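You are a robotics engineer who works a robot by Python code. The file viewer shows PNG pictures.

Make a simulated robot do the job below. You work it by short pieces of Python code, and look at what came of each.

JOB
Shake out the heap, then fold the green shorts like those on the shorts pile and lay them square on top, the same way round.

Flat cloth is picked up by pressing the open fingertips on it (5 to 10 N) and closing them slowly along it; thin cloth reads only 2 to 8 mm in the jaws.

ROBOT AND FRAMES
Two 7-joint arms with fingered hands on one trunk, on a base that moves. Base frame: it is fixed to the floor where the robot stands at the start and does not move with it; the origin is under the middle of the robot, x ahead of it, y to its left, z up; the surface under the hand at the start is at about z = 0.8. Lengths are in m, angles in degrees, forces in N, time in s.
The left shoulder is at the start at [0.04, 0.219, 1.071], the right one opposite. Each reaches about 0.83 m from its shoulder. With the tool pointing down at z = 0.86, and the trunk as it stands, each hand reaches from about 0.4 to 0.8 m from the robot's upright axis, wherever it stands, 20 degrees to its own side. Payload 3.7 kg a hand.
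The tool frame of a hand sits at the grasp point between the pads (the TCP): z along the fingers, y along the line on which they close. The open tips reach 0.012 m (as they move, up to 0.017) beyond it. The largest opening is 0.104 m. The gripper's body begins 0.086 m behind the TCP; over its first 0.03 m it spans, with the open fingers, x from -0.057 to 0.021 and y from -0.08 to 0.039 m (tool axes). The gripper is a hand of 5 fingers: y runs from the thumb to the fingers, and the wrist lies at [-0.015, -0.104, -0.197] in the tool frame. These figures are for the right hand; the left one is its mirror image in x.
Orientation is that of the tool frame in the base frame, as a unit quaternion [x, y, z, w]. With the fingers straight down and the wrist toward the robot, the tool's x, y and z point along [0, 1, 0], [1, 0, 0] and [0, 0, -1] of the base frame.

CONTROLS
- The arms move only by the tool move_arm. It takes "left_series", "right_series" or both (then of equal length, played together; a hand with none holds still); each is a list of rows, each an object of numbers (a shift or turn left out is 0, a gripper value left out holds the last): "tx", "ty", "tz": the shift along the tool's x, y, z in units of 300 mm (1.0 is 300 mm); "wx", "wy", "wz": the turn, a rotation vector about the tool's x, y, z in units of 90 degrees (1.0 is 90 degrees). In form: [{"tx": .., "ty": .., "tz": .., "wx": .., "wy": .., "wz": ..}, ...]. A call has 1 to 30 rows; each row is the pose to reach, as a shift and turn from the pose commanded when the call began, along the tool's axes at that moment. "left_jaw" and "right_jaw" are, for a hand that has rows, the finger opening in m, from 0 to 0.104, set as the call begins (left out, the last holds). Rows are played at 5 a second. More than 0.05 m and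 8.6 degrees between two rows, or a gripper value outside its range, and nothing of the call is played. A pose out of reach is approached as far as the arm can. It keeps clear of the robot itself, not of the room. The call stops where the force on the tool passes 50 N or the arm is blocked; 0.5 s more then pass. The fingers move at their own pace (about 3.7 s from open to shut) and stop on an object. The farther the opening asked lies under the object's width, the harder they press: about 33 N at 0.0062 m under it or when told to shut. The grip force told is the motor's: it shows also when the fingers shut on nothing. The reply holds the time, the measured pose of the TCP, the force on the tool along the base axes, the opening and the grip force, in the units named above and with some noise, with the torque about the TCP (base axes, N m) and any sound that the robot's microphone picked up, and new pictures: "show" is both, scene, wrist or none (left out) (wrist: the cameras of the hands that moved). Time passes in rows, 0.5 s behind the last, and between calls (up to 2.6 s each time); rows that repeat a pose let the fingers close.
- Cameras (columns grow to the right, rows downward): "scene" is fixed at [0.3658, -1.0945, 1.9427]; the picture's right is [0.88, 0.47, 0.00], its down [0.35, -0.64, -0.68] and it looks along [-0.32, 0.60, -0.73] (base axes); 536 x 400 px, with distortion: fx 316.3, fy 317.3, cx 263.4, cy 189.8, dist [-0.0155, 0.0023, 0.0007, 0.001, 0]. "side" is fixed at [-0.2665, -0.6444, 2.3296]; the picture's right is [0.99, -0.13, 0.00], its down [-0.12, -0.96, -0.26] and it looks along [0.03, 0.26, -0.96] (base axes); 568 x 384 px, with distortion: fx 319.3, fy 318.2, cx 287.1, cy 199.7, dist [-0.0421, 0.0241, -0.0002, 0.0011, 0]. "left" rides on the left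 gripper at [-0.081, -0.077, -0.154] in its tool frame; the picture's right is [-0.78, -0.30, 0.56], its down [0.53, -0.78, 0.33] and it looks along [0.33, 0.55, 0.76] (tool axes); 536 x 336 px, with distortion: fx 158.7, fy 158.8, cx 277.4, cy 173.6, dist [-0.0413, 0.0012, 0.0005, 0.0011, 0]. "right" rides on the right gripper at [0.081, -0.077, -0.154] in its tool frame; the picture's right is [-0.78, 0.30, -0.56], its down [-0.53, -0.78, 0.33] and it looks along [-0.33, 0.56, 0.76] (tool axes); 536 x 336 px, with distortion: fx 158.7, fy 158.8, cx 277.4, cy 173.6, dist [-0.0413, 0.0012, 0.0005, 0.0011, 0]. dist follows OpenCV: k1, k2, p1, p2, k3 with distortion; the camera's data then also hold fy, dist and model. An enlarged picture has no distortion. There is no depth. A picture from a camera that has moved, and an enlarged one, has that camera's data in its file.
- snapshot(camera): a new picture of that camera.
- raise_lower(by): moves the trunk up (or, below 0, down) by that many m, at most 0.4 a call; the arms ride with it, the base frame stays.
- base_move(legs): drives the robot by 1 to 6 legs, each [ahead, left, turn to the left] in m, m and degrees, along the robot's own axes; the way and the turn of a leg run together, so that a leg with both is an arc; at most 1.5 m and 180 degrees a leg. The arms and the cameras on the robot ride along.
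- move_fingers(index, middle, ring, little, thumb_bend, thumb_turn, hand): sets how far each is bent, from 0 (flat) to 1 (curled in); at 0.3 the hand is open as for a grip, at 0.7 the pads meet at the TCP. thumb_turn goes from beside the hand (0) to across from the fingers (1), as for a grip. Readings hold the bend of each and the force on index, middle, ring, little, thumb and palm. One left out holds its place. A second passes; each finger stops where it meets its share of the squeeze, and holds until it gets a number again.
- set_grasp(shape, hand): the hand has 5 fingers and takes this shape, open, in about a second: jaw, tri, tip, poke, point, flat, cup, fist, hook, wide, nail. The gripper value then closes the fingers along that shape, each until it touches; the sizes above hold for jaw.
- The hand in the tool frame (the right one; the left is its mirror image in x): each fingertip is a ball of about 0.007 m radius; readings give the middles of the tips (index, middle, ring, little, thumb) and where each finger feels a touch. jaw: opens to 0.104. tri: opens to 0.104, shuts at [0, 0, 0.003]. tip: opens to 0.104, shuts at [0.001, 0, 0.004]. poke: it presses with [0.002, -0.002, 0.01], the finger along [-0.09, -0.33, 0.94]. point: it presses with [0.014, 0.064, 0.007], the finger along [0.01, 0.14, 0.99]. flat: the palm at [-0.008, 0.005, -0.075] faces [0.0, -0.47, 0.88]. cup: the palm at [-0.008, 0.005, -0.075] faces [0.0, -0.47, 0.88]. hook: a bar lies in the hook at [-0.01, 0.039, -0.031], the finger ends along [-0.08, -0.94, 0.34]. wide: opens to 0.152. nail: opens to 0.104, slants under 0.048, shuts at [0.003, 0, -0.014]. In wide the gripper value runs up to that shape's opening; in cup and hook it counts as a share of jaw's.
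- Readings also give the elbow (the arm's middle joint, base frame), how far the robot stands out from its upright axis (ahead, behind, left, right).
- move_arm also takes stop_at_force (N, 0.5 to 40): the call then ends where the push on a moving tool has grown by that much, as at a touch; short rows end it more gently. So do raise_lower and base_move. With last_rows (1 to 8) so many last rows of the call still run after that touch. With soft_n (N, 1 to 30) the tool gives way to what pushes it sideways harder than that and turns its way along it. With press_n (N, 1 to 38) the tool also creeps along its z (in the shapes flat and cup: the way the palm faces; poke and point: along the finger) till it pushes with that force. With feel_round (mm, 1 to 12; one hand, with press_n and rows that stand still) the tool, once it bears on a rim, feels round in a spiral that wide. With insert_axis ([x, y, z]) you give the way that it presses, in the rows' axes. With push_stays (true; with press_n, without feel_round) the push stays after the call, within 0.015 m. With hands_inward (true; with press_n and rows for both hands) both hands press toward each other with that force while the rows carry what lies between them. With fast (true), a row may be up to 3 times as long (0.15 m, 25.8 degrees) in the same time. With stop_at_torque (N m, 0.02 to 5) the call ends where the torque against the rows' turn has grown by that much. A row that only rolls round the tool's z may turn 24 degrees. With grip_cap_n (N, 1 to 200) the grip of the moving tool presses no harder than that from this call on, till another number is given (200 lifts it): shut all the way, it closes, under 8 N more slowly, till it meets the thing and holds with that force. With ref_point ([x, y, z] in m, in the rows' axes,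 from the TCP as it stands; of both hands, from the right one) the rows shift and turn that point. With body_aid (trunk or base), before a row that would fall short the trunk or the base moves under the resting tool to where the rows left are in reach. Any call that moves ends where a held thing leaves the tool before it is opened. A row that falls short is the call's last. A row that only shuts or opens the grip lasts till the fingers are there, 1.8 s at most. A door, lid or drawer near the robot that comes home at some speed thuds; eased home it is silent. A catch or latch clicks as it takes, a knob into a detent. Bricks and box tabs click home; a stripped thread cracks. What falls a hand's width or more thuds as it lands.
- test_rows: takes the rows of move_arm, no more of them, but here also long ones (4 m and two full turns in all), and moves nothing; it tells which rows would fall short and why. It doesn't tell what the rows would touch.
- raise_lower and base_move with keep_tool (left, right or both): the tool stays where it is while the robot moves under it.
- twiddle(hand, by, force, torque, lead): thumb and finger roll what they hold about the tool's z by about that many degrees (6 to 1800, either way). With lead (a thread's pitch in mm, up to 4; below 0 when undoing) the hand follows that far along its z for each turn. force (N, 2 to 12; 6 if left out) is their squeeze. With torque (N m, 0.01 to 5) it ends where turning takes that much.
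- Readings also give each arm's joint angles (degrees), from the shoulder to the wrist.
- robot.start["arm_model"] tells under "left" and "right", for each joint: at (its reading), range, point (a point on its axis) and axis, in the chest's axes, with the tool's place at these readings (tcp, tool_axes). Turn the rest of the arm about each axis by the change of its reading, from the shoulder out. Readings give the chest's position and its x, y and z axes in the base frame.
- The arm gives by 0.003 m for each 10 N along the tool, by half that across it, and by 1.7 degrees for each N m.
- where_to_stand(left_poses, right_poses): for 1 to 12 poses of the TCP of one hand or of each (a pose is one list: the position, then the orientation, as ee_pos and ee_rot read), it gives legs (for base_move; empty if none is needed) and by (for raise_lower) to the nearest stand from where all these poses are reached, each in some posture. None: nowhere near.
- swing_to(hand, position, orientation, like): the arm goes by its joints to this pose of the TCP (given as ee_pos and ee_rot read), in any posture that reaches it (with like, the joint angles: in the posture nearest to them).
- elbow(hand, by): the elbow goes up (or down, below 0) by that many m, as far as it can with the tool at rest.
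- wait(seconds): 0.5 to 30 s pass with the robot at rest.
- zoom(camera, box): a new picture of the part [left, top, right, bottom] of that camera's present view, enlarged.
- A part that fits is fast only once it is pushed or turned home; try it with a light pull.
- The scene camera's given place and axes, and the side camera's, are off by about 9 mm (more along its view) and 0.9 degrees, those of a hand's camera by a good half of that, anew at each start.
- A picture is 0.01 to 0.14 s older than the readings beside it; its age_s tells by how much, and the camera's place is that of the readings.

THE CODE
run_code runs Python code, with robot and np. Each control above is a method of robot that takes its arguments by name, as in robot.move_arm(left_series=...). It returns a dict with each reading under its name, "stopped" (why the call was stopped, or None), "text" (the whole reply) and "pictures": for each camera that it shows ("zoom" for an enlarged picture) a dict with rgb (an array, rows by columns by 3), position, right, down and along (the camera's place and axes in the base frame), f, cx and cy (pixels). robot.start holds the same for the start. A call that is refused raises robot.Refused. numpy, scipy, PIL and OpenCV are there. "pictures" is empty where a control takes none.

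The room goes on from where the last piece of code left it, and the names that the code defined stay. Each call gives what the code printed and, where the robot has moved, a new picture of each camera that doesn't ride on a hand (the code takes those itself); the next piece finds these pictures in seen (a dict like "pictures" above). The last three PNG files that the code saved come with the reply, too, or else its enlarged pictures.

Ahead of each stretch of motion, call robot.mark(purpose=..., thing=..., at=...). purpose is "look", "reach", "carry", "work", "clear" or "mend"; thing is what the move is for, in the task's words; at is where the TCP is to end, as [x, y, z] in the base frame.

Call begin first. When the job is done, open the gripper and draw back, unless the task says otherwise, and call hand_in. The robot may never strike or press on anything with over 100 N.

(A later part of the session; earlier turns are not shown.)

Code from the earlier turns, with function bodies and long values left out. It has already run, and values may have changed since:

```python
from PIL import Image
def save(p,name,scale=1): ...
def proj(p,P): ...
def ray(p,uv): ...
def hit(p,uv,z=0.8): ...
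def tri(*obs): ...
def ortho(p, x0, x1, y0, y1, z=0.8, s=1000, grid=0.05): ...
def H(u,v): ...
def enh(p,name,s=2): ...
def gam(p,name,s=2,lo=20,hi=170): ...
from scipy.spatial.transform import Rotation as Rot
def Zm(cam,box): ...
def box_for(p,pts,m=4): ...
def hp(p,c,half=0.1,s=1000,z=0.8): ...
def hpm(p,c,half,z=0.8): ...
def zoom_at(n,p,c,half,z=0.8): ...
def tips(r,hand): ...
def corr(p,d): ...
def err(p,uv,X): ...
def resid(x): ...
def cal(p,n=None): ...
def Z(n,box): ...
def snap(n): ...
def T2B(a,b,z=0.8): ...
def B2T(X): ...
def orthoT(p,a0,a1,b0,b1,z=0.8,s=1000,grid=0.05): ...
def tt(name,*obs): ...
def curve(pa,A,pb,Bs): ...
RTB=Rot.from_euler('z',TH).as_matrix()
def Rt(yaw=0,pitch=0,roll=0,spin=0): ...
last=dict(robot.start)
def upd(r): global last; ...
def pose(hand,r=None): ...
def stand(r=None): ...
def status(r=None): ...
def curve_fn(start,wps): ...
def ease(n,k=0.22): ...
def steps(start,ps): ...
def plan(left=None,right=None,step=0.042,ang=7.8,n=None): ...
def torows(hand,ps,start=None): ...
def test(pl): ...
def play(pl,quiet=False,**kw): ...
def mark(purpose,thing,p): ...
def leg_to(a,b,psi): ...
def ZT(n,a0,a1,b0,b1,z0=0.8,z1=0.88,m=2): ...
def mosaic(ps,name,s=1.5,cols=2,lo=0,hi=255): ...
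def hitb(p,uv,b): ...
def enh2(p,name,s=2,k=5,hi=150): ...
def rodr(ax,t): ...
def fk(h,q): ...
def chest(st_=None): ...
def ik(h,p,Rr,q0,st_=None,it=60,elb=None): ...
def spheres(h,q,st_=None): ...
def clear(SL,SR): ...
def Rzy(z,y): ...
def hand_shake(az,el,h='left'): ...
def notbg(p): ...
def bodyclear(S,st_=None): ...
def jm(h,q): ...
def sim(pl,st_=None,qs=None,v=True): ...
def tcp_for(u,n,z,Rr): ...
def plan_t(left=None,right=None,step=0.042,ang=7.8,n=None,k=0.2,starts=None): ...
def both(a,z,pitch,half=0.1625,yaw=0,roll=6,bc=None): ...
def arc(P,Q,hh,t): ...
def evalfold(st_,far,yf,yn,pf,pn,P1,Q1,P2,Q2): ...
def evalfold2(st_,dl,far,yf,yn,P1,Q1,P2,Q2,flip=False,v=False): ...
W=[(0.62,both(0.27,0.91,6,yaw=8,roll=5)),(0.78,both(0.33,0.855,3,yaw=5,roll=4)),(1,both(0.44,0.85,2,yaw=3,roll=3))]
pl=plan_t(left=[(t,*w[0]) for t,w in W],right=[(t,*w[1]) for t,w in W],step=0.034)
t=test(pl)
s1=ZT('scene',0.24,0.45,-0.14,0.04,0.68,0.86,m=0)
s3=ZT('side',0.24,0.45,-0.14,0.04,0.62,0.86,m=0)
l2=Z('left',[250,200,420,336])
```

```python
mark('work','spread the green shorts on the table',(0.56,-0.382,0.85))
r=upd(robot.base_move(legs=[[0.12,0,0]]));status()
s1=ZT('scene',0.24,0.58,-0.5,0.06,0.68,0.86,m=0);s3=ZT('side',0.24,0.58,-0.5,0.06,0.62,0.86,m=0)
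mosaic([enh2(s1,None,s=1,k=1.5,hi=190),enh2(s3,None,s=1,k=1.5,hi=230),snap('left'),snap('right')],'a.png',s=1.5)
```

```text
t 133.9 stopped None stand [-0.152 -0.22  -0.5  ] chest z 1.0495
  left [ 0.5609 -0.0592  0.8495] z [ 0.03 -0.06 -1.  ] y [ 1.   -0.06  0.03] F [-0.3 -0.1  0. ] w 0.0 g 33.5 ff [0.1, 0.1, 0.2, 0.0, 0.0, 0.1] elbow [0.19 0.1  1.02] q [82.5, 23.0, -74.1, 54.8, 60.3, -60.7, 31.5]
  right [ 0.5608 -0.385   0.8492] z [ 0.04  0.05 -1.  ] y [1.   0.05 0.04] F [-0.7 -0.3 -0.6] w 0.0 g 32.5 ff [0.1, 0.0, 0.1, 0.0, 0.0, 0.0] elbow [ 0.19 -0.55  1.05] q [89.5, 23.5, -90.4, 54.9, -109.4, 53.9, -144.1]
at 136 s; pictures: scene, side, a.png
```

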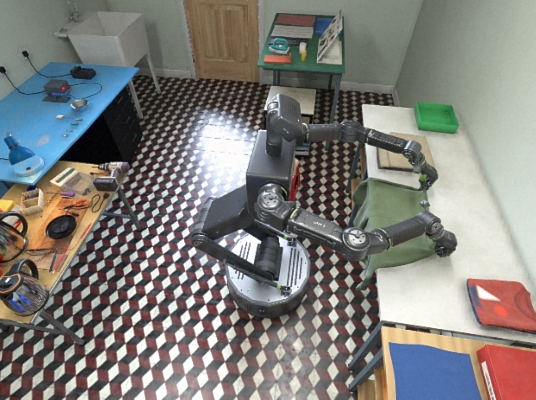

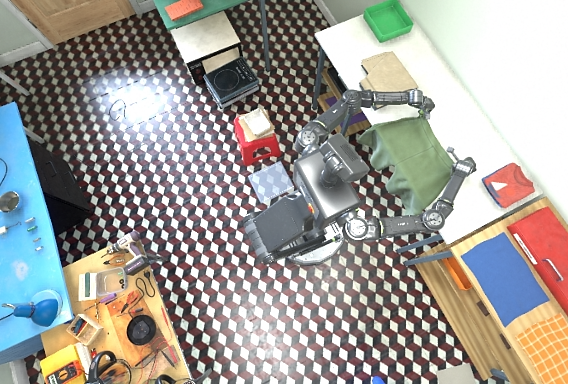

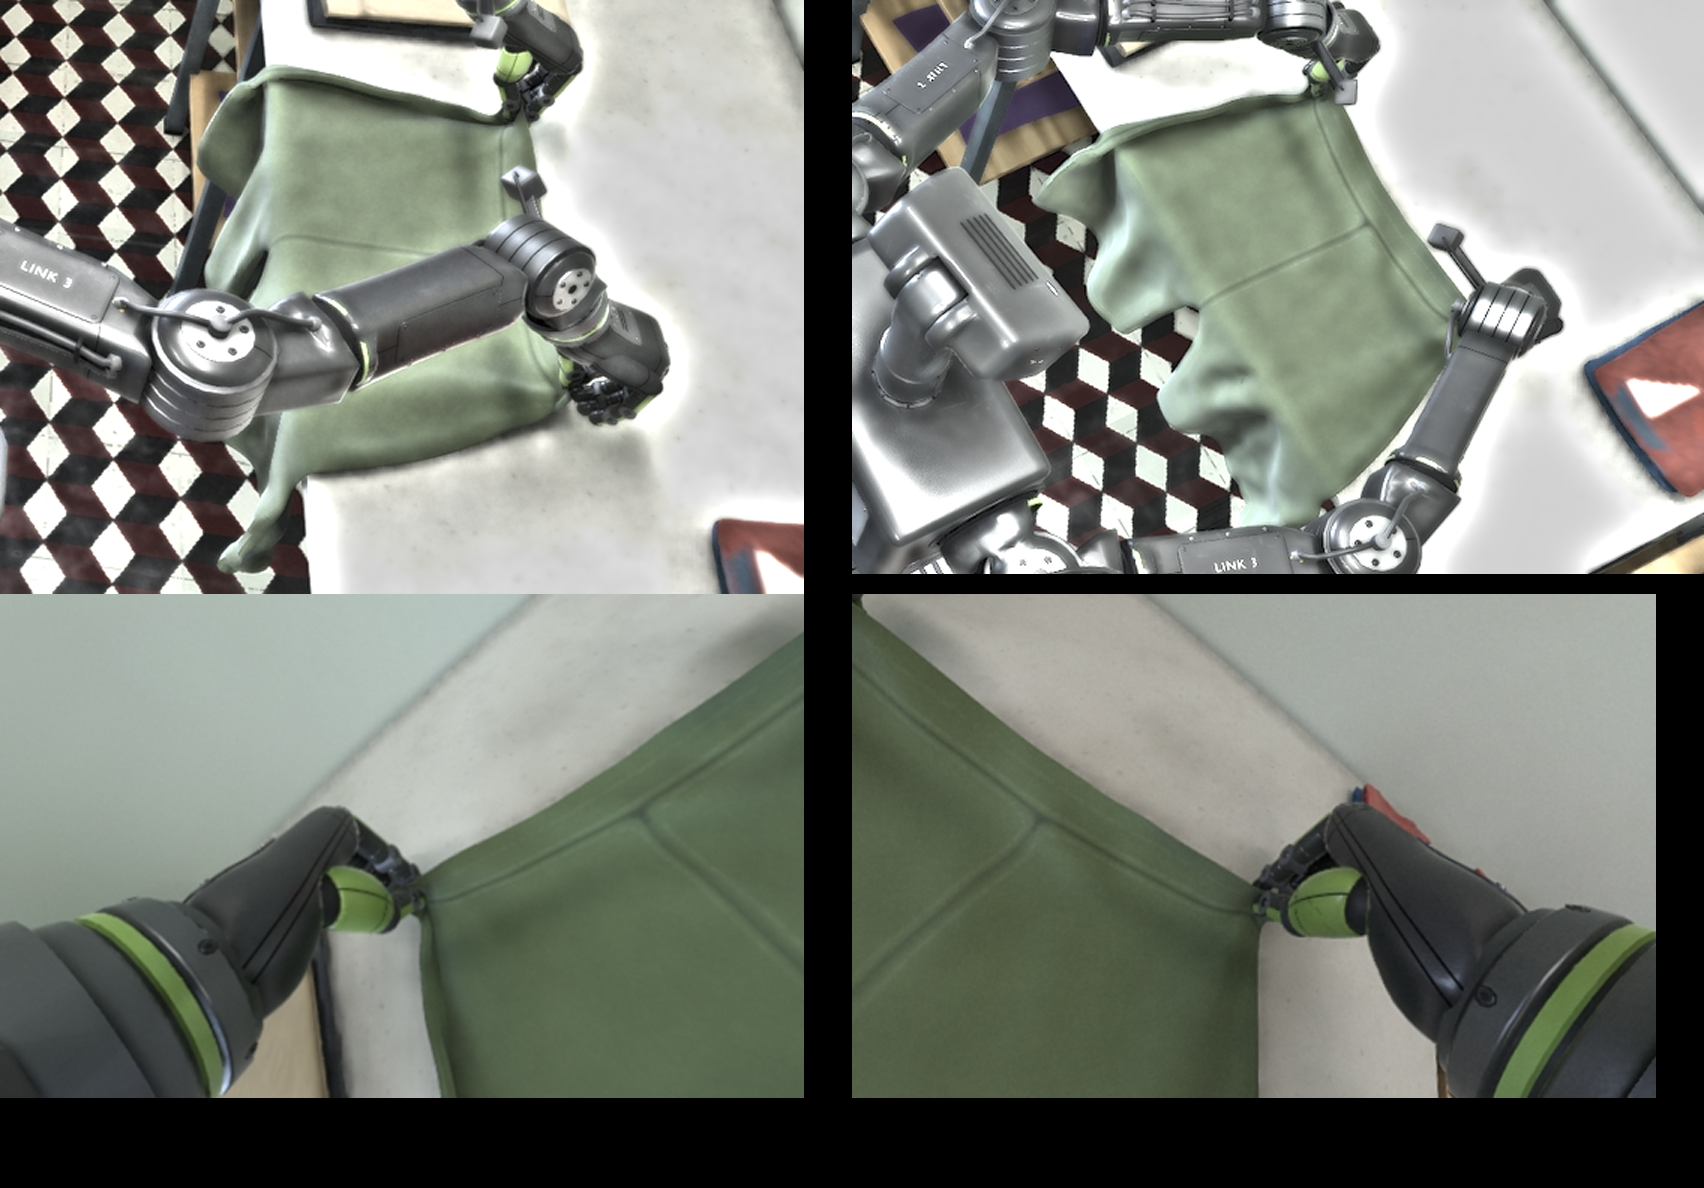

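```python
mark('work','spread the green shorts on the table',(0.775,-0.382,0.85))
r=upd(robot.base_move(legs=[[0.215,0.003,0.3]]));status()
s1=ZT('scene',0.3,0.84,-0.54,0.1,0.8,0.86,m=0);s3=ZT('side',0.3,0.84,-0.54,0.1,0.8,0.86,m=0)
mosaic([enh2(s1,None,s=1,k=1.5,hi=190),enh2(s3,None,s=1,k=1.5,hi=230),snap('left'),snap('right')],'a.png',s=1.5)
Image.fromarray(np.hstack([orthoT(s3,0.25,0.95,-0.6,0.15,s=1000),orthoT(s1,0.25,0.95,-0.6,0.15,s=1000)])).save('b.png')
```

```text
t 138.8 stopped None stand [ 0.066 -0.221 -0.4  ] chest z 1.0496
  left [ 0.7777 -0.0589  0.8501] z [ 0.03 -0.06 -1.  ] y [ 1.   -0.06  0.03] F [ 0.2 -0.1  0.2] w 0.0 g 32.9 ff [0.0, 0.0, 0.1, 0.1, 0.0, 0.0] elbow [0.4  0.1  1.02] q [82.5, 22.9, -74.0, 54.7, 60.4, -60.9, 31.5]
  right [ 0.7774 -0.3844  0.8489] z [ 0.04  0.05 -1.  ] y [1.   0.04 0.04] F [-0.7 -0.7 -0.1] w 0.0 g 33.2 ff [0.1, 0.0, 0.1, 0.1, 0.1, 0.0] elbow [ 0.4  -0.55  1.05] q [89.4, 23.5, -90.3, 54.7, -109.2, 54.0, -144.3]
at 139 s; pictures: scene, side, a.png, b.png
```

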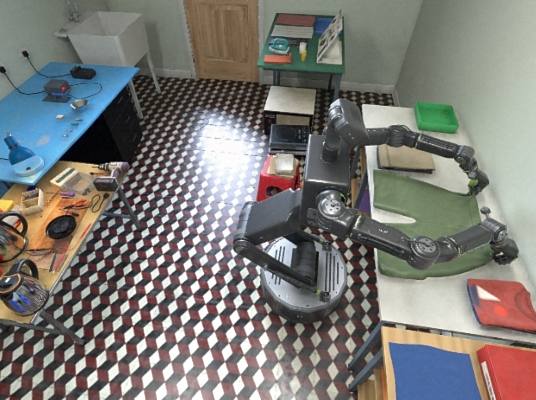

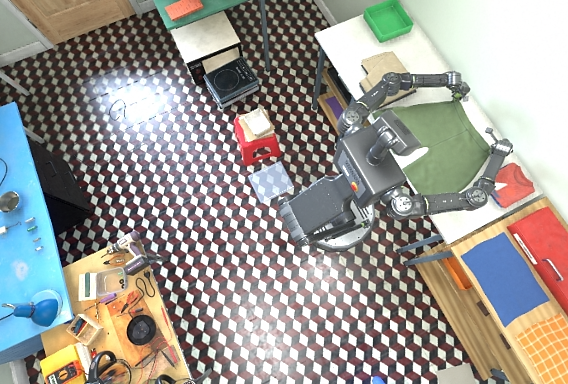

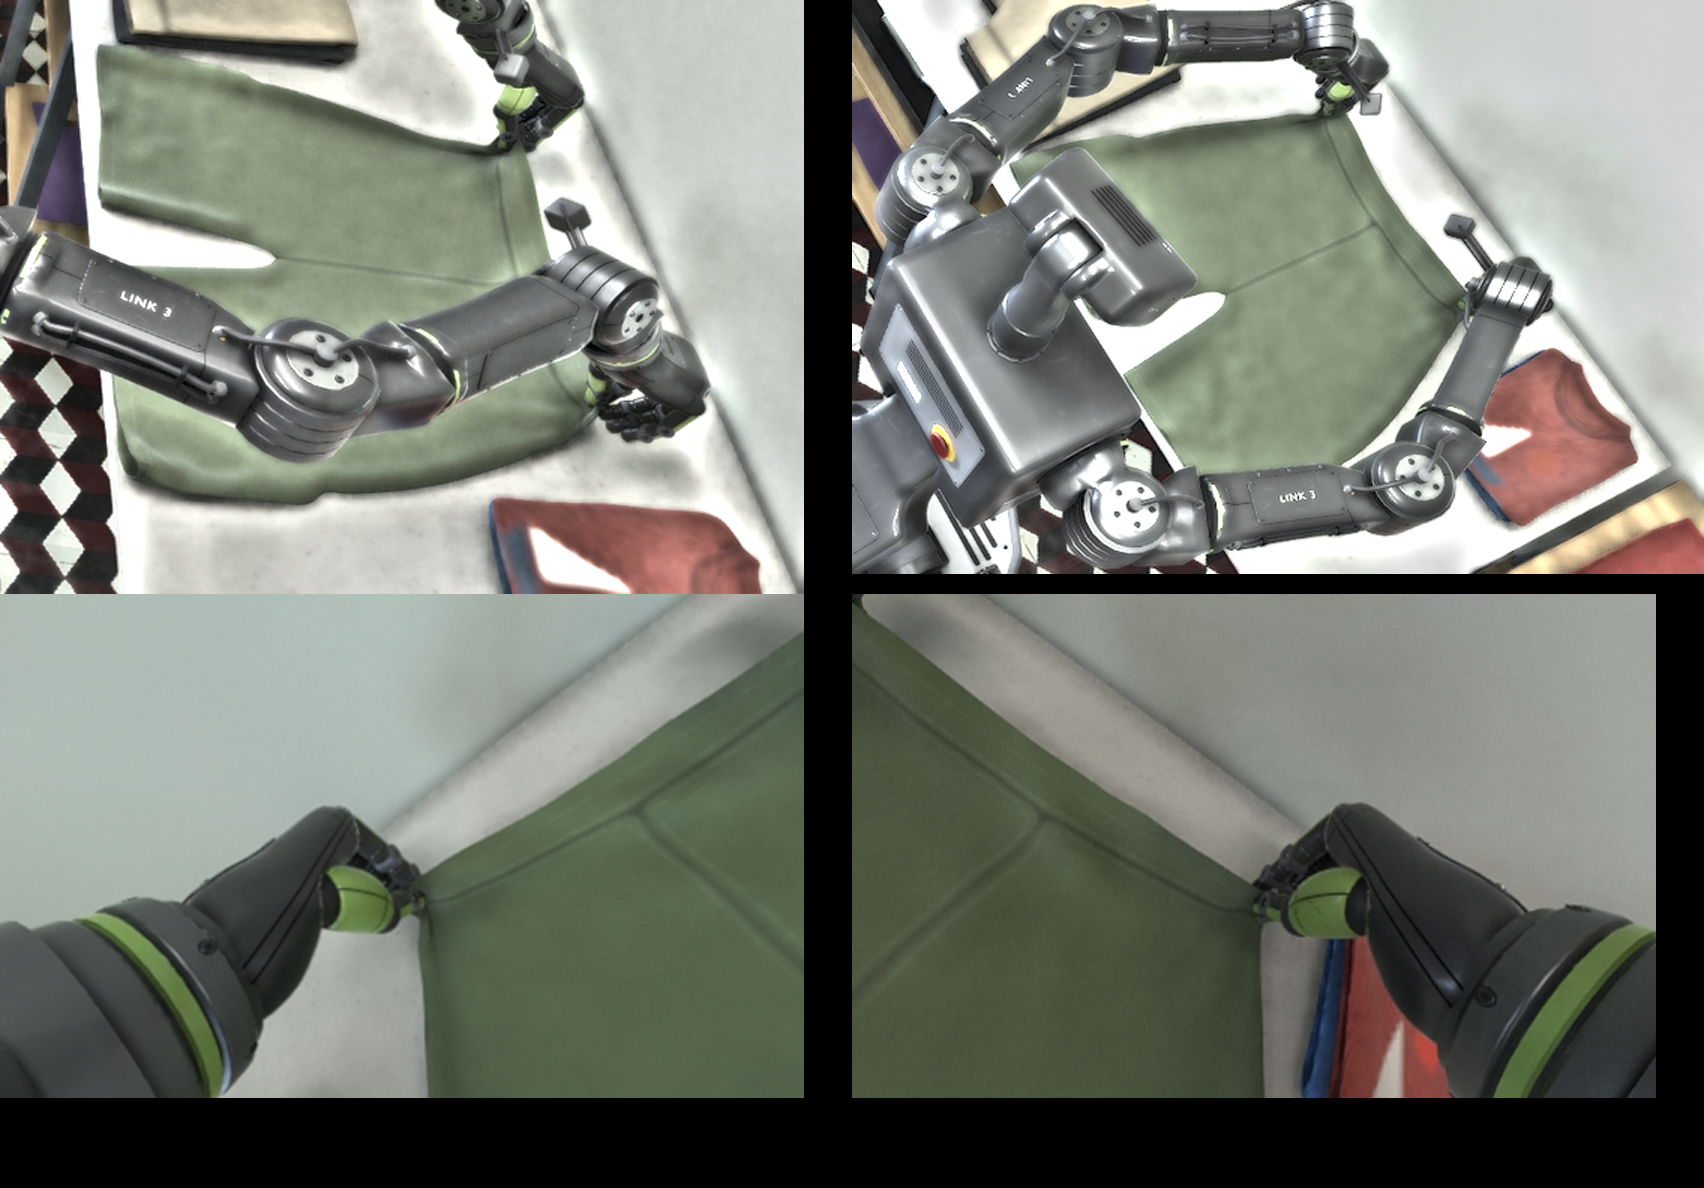

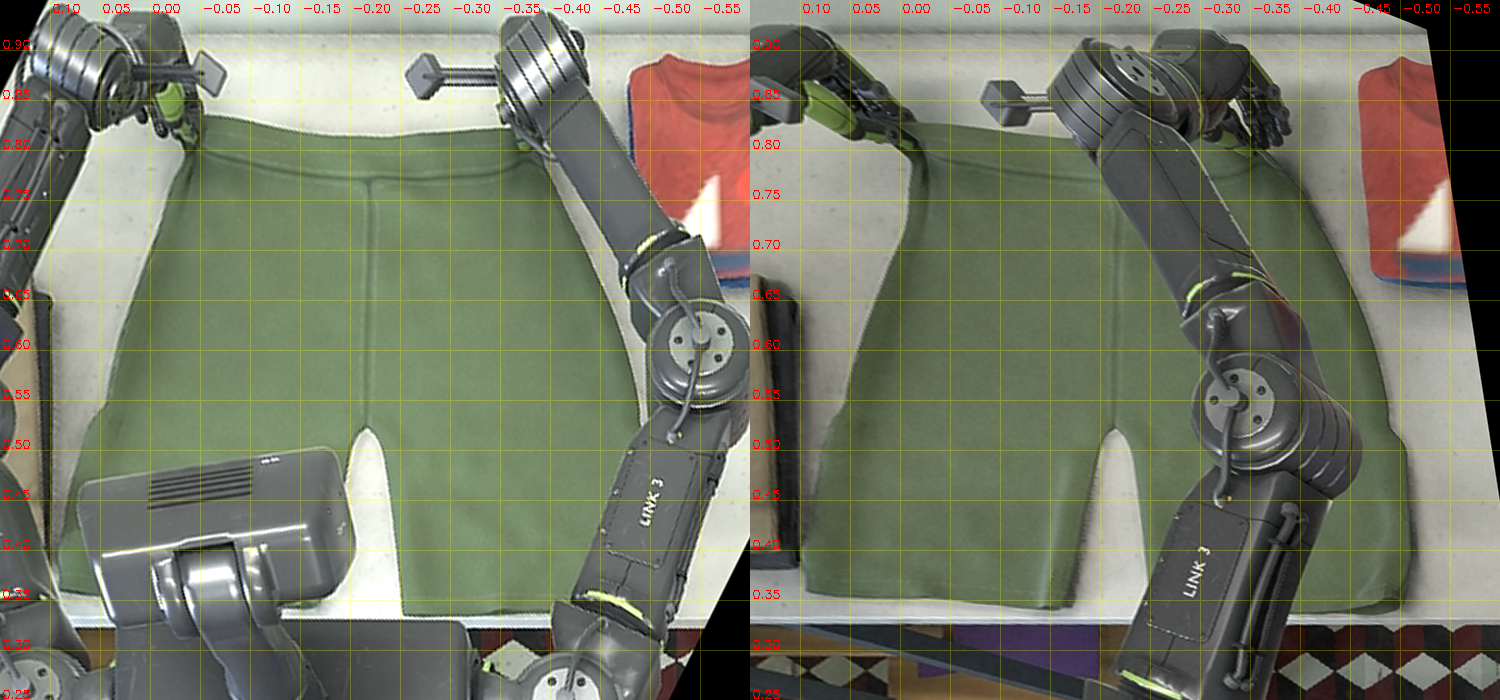

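```python
BC=-0.2215
e=both(0.785,0.822,0,yaw=2,roll=2,half=0.164)
pl=plan(left=[e[0]],right=[e[1]],n=4)
mark('carry','green shorts',e[1][0])
r=play(pl,quiet=True)
W=[(0.3,both(0.786,0.823,0,yaw=2,roll=2,half=0.164)),(0.6,both(0.792,0.86,4,yaw=2,roll=2,half=0.166)),(1,both(0.73,0.95,8,yaw=8,roll=2,half=0.19))]
pl=plan_t(left=[(t,*w[0]) for t,w in W],right=[(t,*w[1]) for t,w in W],n=13,k=0.1)
print(steps(pose('left'),pl['left']))
mark('clear','green shorts',W[-1][1][1][0])
r=play(pl,left_jaw=0.045,right_jaw=0.045)
s1=ZT('scene',0.3,0.84,-0.54,0.1,0.8,0.81,m=0);s3=ZT('side',0.3,0.84,-0.54,0.1,0.8,0.81,m=0)
mosaic([snap('left'),snap('right')],'a.png',s=1.5)
Image.fromarray(np.hstack([orthoT(s3,0.25,0.95,-0.6,0.15,s=1000),orthoT(s1,0.25,0.95,-0.6,0.15,s=1000)])).save('b.png')
```

```text
(np.float64(0.029388057200788055), np.float64(1.4945332768442434))
rows 13
t 144.7 stopped None stand [ 0.066 -0.221 -0.4  ] chest z 1.0492
  left [ 0.7303 -0.0316  0.9497] z [ 0.14 -0.05 -0.99] y [ 0.98 -0.14  0.14] F [ 0.4 -0.1  0.6] w 0.0456 g 0.0 ff [0.0, 0.1, 0.1, 0.0, 0.0, 0.1] elbow [0.37 0.17 1.05] q [87.8, 36.8, -70.6, 77.8, 61.6, -67.7, 33.8]
  right [ 0.7307 -0.4119  0.9501] z [ 0.13  0.05 -0.99] y [0.98 0.14 0.13] F [-0.1 -0.4  0.5] w 0.0452 g 0.0 ff [0.0, 0.1, 0.1, 0.1, 0.0, 0.1] elbow [ 0.36 -0.62  1.09] q [98.2, 37.5, -87.8, 76.0, -108.3, 59.4, -144.0]
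["left joints allow a turn about the tool's z of: [70.0, -100.0]", "right joints allow a turn about the tool's z of: [100.0, -10.0]"]
at 145 s; pictures: scene, side, a.png, b.png
```

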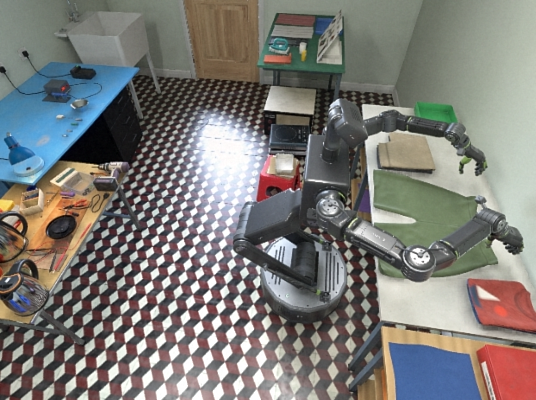

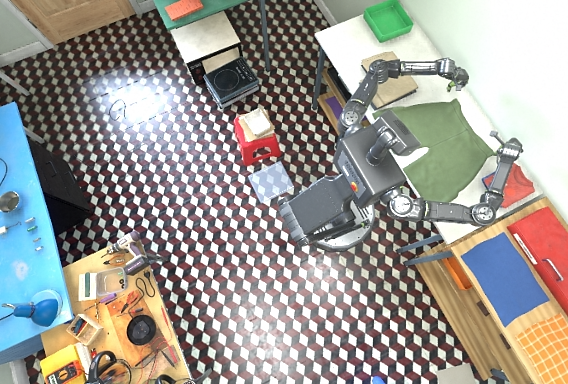

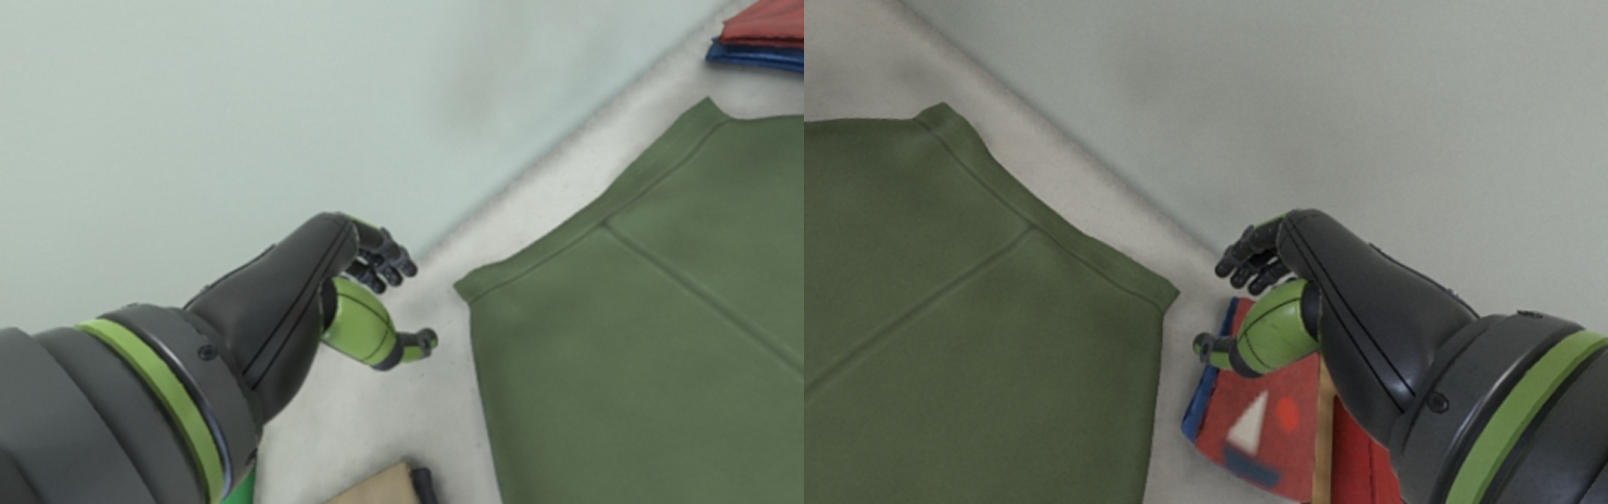

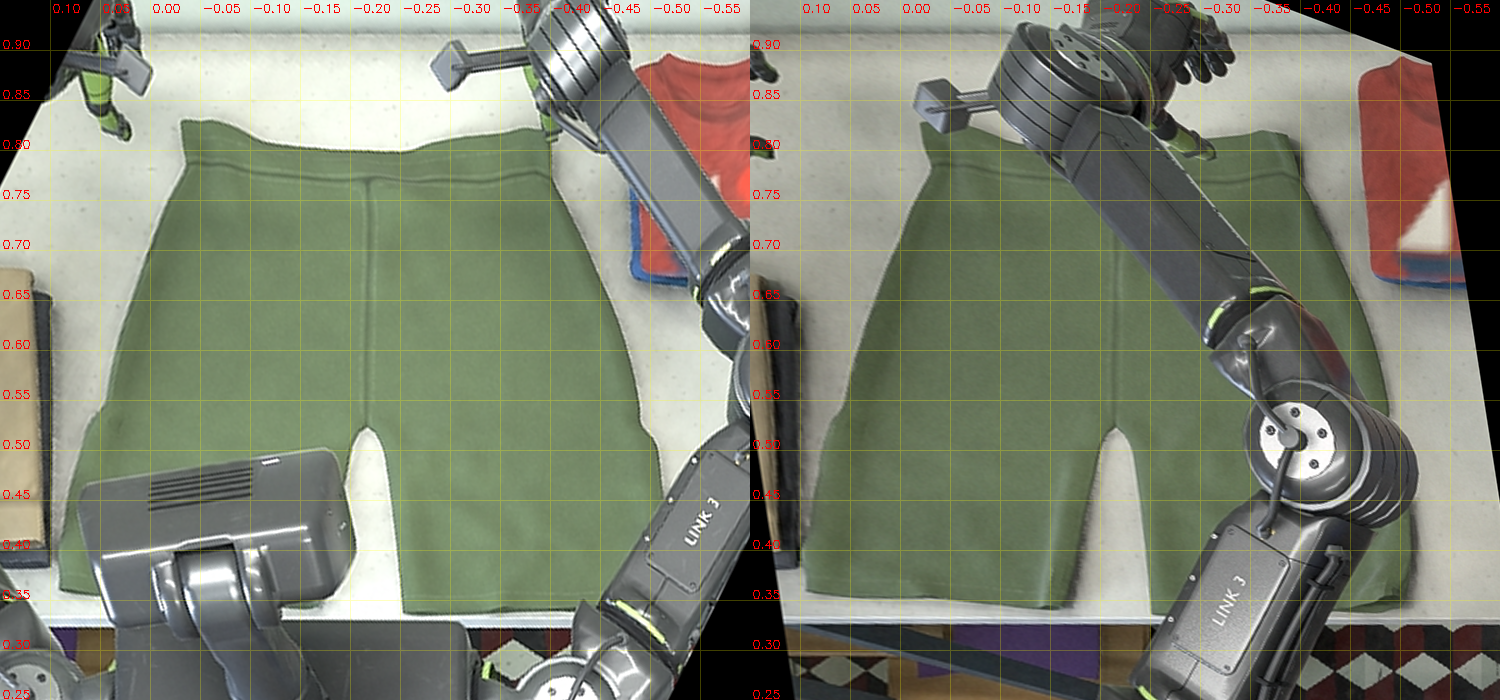

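```python
w1=ZT('left',0.75,0.84,-0.41,-0.02,0.8,0.81);w2=ZT('right',0.75,0.84,-0.41,-0.2,0.8,0.81);w3=ZT('scene',0.74,0.84,-0.43,-0.28,0.8,0.81);w4=ZT('side',0.75,0.84,-0.41,-0.02,0.8,0.81)
mosaic([enh2(x,None,s=1,k=2,hi=180) for x in(w1,w2,w3,w4)],'a.png',s=1.5)
e1=ZT('scene',0.32,0.5,-0.53,-0.4,0.8,0.81);e2=ZT('scene',0.32,0.5,-0.2,0.11,0.8,0.81)
mosaic([enh2(x,None,s=1,k=2,hi=180) for x in(e1,e2)],'b.png',s=1.5)
```

```text
at 145 s; pictures: a.png, b.png
```

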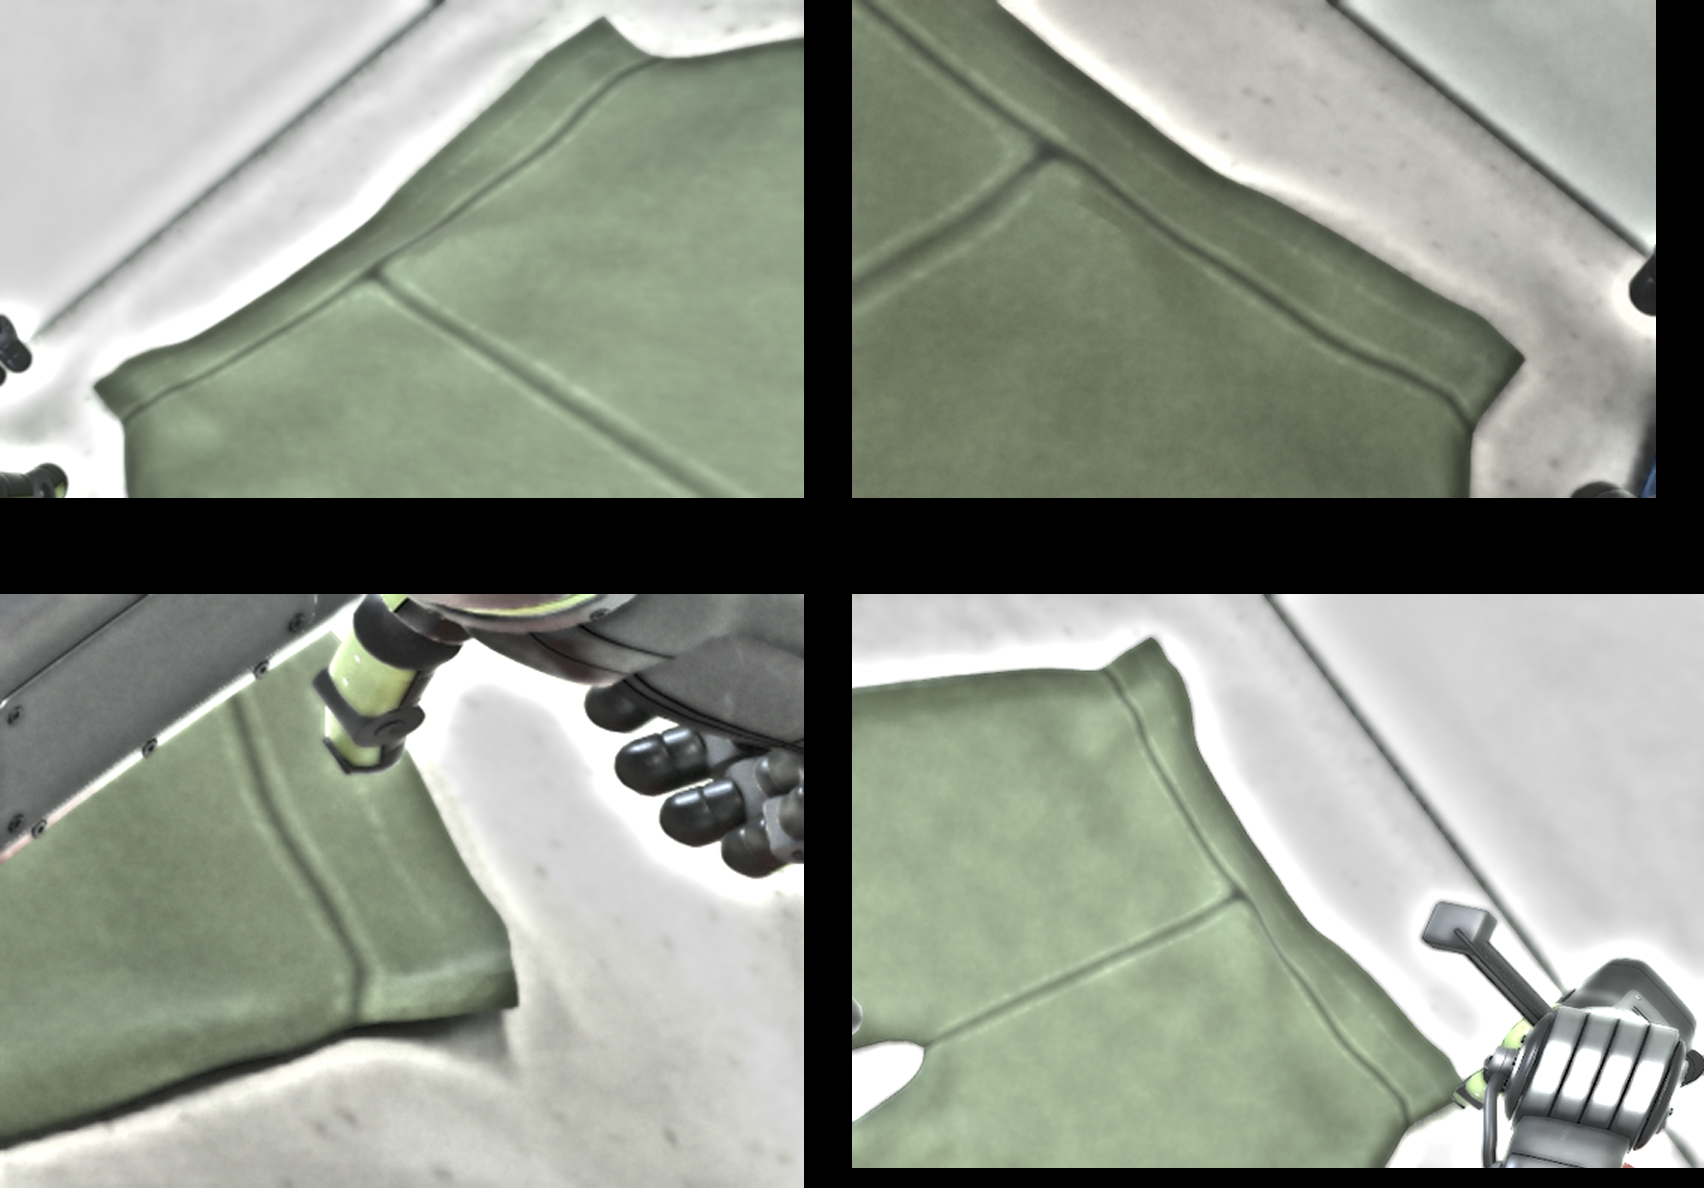

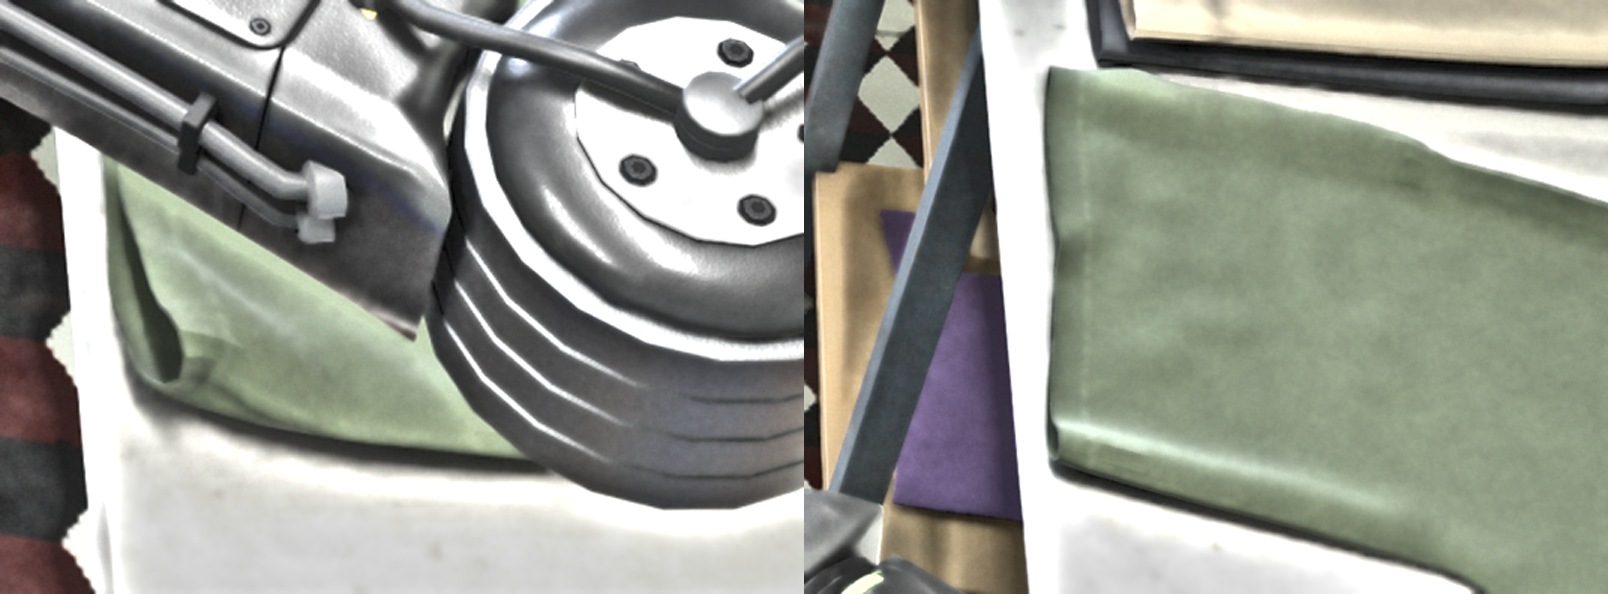

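```python
def M(k,u,v,s=1.5,W=852,Hh=594): return ((u-(k%2)*W)/s*2,(v-(k//2)*Hh)/s*2)
tt('R waist corner',(w1,M(0,605,17)),(w2,M(1,1524,358)),(w3,M(2,517,1005)))
tt('R groove end',(w1,M(0,650,55)),(w2,M(1,1474,425)),(w3,M(2,355,1020)),(w4,M(3,1410,1120)))
tt('L waist corner',(w1,M(0,93,386)),(w4,M(3,1153,637)))
tt('L groove end',(w1,M(0,124,421)),(w4,M(3,1104,669)))
tt('T',(w1,M(0,375,272)),(w2,M(1,1048,154)),(w4,M(3,1240,895)))
print('waist edge');curve(w4,[M(3,*p) for p in((1195,740),(1230,800),(1270,870),(1315,925),(1380,990))],w2,[M(1,*p) for p in((1000,0),(1080,70),(1160,130),(1225,175),(1300,210),(1400,275),(1480,315))])
curve(w4,[M(3,*p) for p in((1195,740),(1230,800),(1270,870),(1315,925),(1380,990))],w1,[M(0,*p) for p in((93,386),(130,352),(190,338),(260,292),(330,245),(380,205),(450,140),(530,72),(605,17))])
```

```text
R waist corner [ 0.7985 -0.4039  0.8259] [0.0002 0.001  0.0012]
R groove end [ 0.77   -0.4019  0.8073] [0.0031 0.0025 0.0032 0.0023]
L waist corner [ 0.8065 -0.0414  0.8298] [0.0009 0.0009]
L groove end [ 0.7758 -0.0435  0.8149] [0.002 0.002]
T [ 0.7587 -0.2234  0.8149] [0.0009 0.0016 0.0023]
waist edge
   (457.3333333333333, 194.66666666666666) [ 0.872  -0.091   0.7105] 0.0106 [197.  -0.]
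   (504.0, 274.6666666666667) [ 0.8091 -0.1562  0.7953] 0.0001 [197.  -0.]
   (557.3333333333334, 368.0) [ 0.8084 -0.2096  0.7884] 0.0 [358. 133.]
   (617.3333333333334, 441.3333333333333) [ 0.8016 -0.2582  0.8002] 0.0001 [485. 225.]
   (704.0, 528.0) [ 0.8084 -0.3164  0.8044] 0.0002 [662. 322.]
   (457.3333333333333, 194.66666666666666) [ 0.9869 -0.052   0.5873] 0.0 [163. 478.]
   (504.0, 274.6666666666667) [ 0.8154 -0.1543  0.7875] 0.0002 [303. 417.]
   (557.3333333333334, 368.0) [ 0.8212 -0.2064  0.7727] 0.0001 [378. 368.]
   (617.3333333333334, 441.3333333333333) [ 0.8072 -0.2571  0.7934] 0.0 [476. 297.]
   (704.0, 528.0) [ 0.8064 -0.3166  0.8069] 0.0001 [587. 197.]
at 145 s; pictures: none, as the robot has not moved
```

```python
P1,Q1,P2,Q2=(0.778,-0.385),(0.785,-0.09),(0.372,-0.495),(0.385,0.04)
out=[]
for b0 in(-0.55,-0.6,-0.65):
  for psi in(48,55,62):
    for dl in(0.16,0.22):
        o=evalfold2((0.06,b0,psi,1.05),dl,'right',(85,70),(-80,-60),P1,Q1,P2,Q2,flip=True)
        print(b0,psi,dl,None if o is None else np.round(o,3))
evalfold2((0.06,-0.6,55,1.05),0.22,'right',(85,70),(-80,-60),P1,Q1,P2,Q2,flip=True,v=True)
```

```text
-0.55 48 0.16 [ 0.141  0.098 17.947]
-0.55 48 0.22 [ 0.141  0.098 17.947]
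-0.55 55 0.16 [ 0.137  0.086 10.657]
-0.55 55 0.22 [ 0.137  0.086 10.657]
-0.55 62 0.16 [0.125 0.071 3.516]
-0.55 62 0.22 [0.125 0.071 3.516]
-0.6 48 0.16 None
-0.6 48 0.22 [ 0.157  0.135 24.192]
-0.6 55 0.16 None
-0.6 55 0.22 [ 0.157  0.127 16.318]
-0.6 62 0.16 None
-0.6 62 0.22 [0.152 0.115 8.58 ]
-0.65 48 0.16 None
-0.65 48 0.22 None
-0.65 55 0.16 None
-0.65 55 0.22 [ 0.174  0.141 21.078]
-0.65 62 0.16 None
-0.65 62 0.22 None
0 right [ 77.  59. -76.  54. 107. -60. -42.] 0.0
0 left [ 83.  -7. -91.  87. 110. -63. -48.] 0.0
1 right [ 83.  49. -85.  50.  98. -51. -18.] 0.0
1 left [ 84.  11. -87.  53. 120. -78. -77.] 0.0
0.5 right [ 93.  54. -83.  52. 101. -66. -27.] 0.0
0.5 left [ 98.   5. -73.  73. 123. -86. -51.] 0.0
at 145 s; pictures: none, as the robot has not moved
```

```python
S1=(0.06,-0.59,48.0)
def at_stand(p,Rr,S):
    # pose to take now so that it becomes (p,Rr) once the base stands at S
    a0,b0,h=stand();Rz=Rot.from_euler('z',h-S[2],degrees=True).as_matrix()
    return Rz@(np.array(p)-[S[0],S[1],0])+[a0,b0,0],Rz@Rr
pr_,Rr_=at_stand((0.755,-0.39,0.93),Rt(85),S1);pl_,Rl_=at_stand((0.38,-0.495,0.92),Rt(-80),S1)
qr,e1,e2=ik('right',pr_,Rr_,[77,59,-76,54,107,-60,-42],elb=1.12);print(pr_,qr.round(),e1,e2,pl_)
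q0=np.array(last['right_joint angles']);c,Rc_=chest()
for t in np.linspace(0,1,9):
    S=spheres('right',q0+(qr-q0)*t);print(round(t,2),(Rc_@fk('right',q0+(qr-q0)*t)[0]+c).round(3),(S[:,0]+S[:,3]).max().round(3),(S[:,2]-S[:,3]).min().round(3))
mark('reach','right waist corner of the green shorts',pr_)
r=upd(robot.swing_to(hand='right',position=(RTB@pr_).tolist(),orientation=Rot.from_matrix(RTB@Rr_).as_quat().tolist(),like=qr.tolist()));status()
```

```text
[ 0.67670891 -0.60765619  0.93      ] [ 94.  51. -80.  55. 105. -71. -35.] 1.096265112268035e-05 0.003810845609942121 [ 0.34921778 -0.39694416  0.92      ]
0.0 [ 0.727 -0.416  0.954] 0.781 0.938
0.12 [ 0.725 -0.341  1.007] 0.78 0.98
0.25 [ 0.745 -0.333  1.107] 0.791 1.008
0.38 [ 0.784 -0.404  1.193] 0.812 1.007
0.5 [ 0.821 -0.527  1.213] 0.839 1.006
0.62 [ 0.832 -0.643  1.154] 0.851 1.006
0.75 [ 0.807 -0.698  1.049] 0.831 1.001
0.88 [ 0.75  -0.677  0.958] 0.792 0.948
1.0 [ 0.677 -0.608  0.93 ] 0.743 0.915
t 150.5 stopped None stand [ 0.066 -0.221 -0.4  ] chest z 1.0494
  left [ 0.7302 -0.0326  0.9495] z [ 0.14 -0.05 -0.99] y [ 0.98 -0.14  0.14] F [0.3 0.1 0.4] w 0.0456 g 0.0 ff [0.0, 0.1, 0.0, 0.0, 0.0, 0.0] elbow [0.37 0.17 1.05] q [88.0, 36.8, -71.0, 77.7, 61.7, -67.4, 33.9]
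  right [ 0.6771 -0.6084  0.9303] z [ 0.  0. -1.] y [0.8 0.6 0. ] F [ 0.1  0.1 -0.3] w 0.0448 g 0.0 ff [0.0, 0.0, 0.1, 0.1, 0.1, 0.0] elbow [ 0.31 -0.68  1.06] q [90.7, 51.6, -73.1, 55.7, 101.0, -73.4, -34.3]
at 151 s; pictures: scene, side
```

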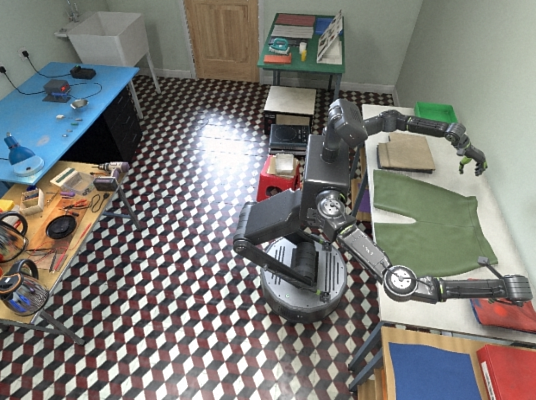

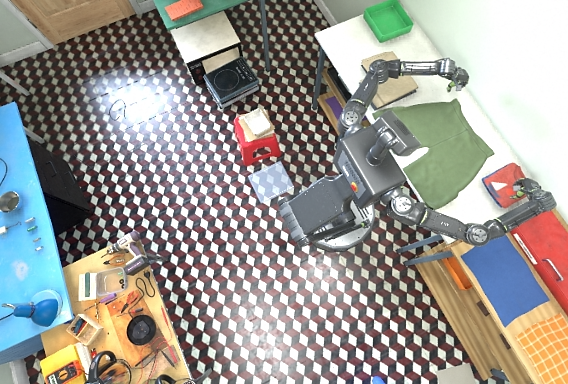

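```python
flat1=ZT('scene',0.32,0.83,-0.53,0.1,0.8,0.81,m=0);flat2=ZT('side',0.32,0.83,-0.53,0.1,0.8,0.81,m=0)
Image.fromarray(np.hstack([orthoT(flat2,0.28,0.88,-0.58,0.14,z=0.808,s=1100),orthoT(flat1,0.28,0.88,-0.58,0.14,z=0.808,s=1100)])).save('a.png')
lg=leg_to(*S1);print(lg)
mark('reach','right side of the green shorts',(0.755,-0.39,0.93))
r=upd(robot.base_move(legs=[lg]));status()
mosaic([snap('left'),snap('right')],'b.png',s=1.5)
```

```text
[-0.1591, -0.3458, 48.4]
t 153.6 stopped None stand [ 0.062 -0.594 47.9  ] chest z 1.0495
  left [0.3647 0.025  0.95  ] z [ 0.13  0.06 -0.99] y [0.76 0.64 0.14] F [0.2 0.2 0.5] w 0.0456 g 0.0 ff [0.0, 0.0, 0.0, 0.0, 0.0, 0.0] elbow [-0.03 -0.1   1.05] q [88.0, 36.8, -70.9, 77.6, 61.9, -67.5, 33.8]
  right [ 0.7592 -0.398   0.9299] z [-0.  0. -1.] y [0.09 1.   0.  ] F [-0.1 -0.3 -0.1] w 0.0448 g 0.0 ff [0.0, 0.0, 0.1, 0.1, 0.0, 0.1] elbow [ 0.57 -0.71  1.06] q [90.7, 51.6, -73.1, 55.8, 100.9, -73.4, -34.3]
at 154 s; pictures: scene, side, a.png, b.png
```

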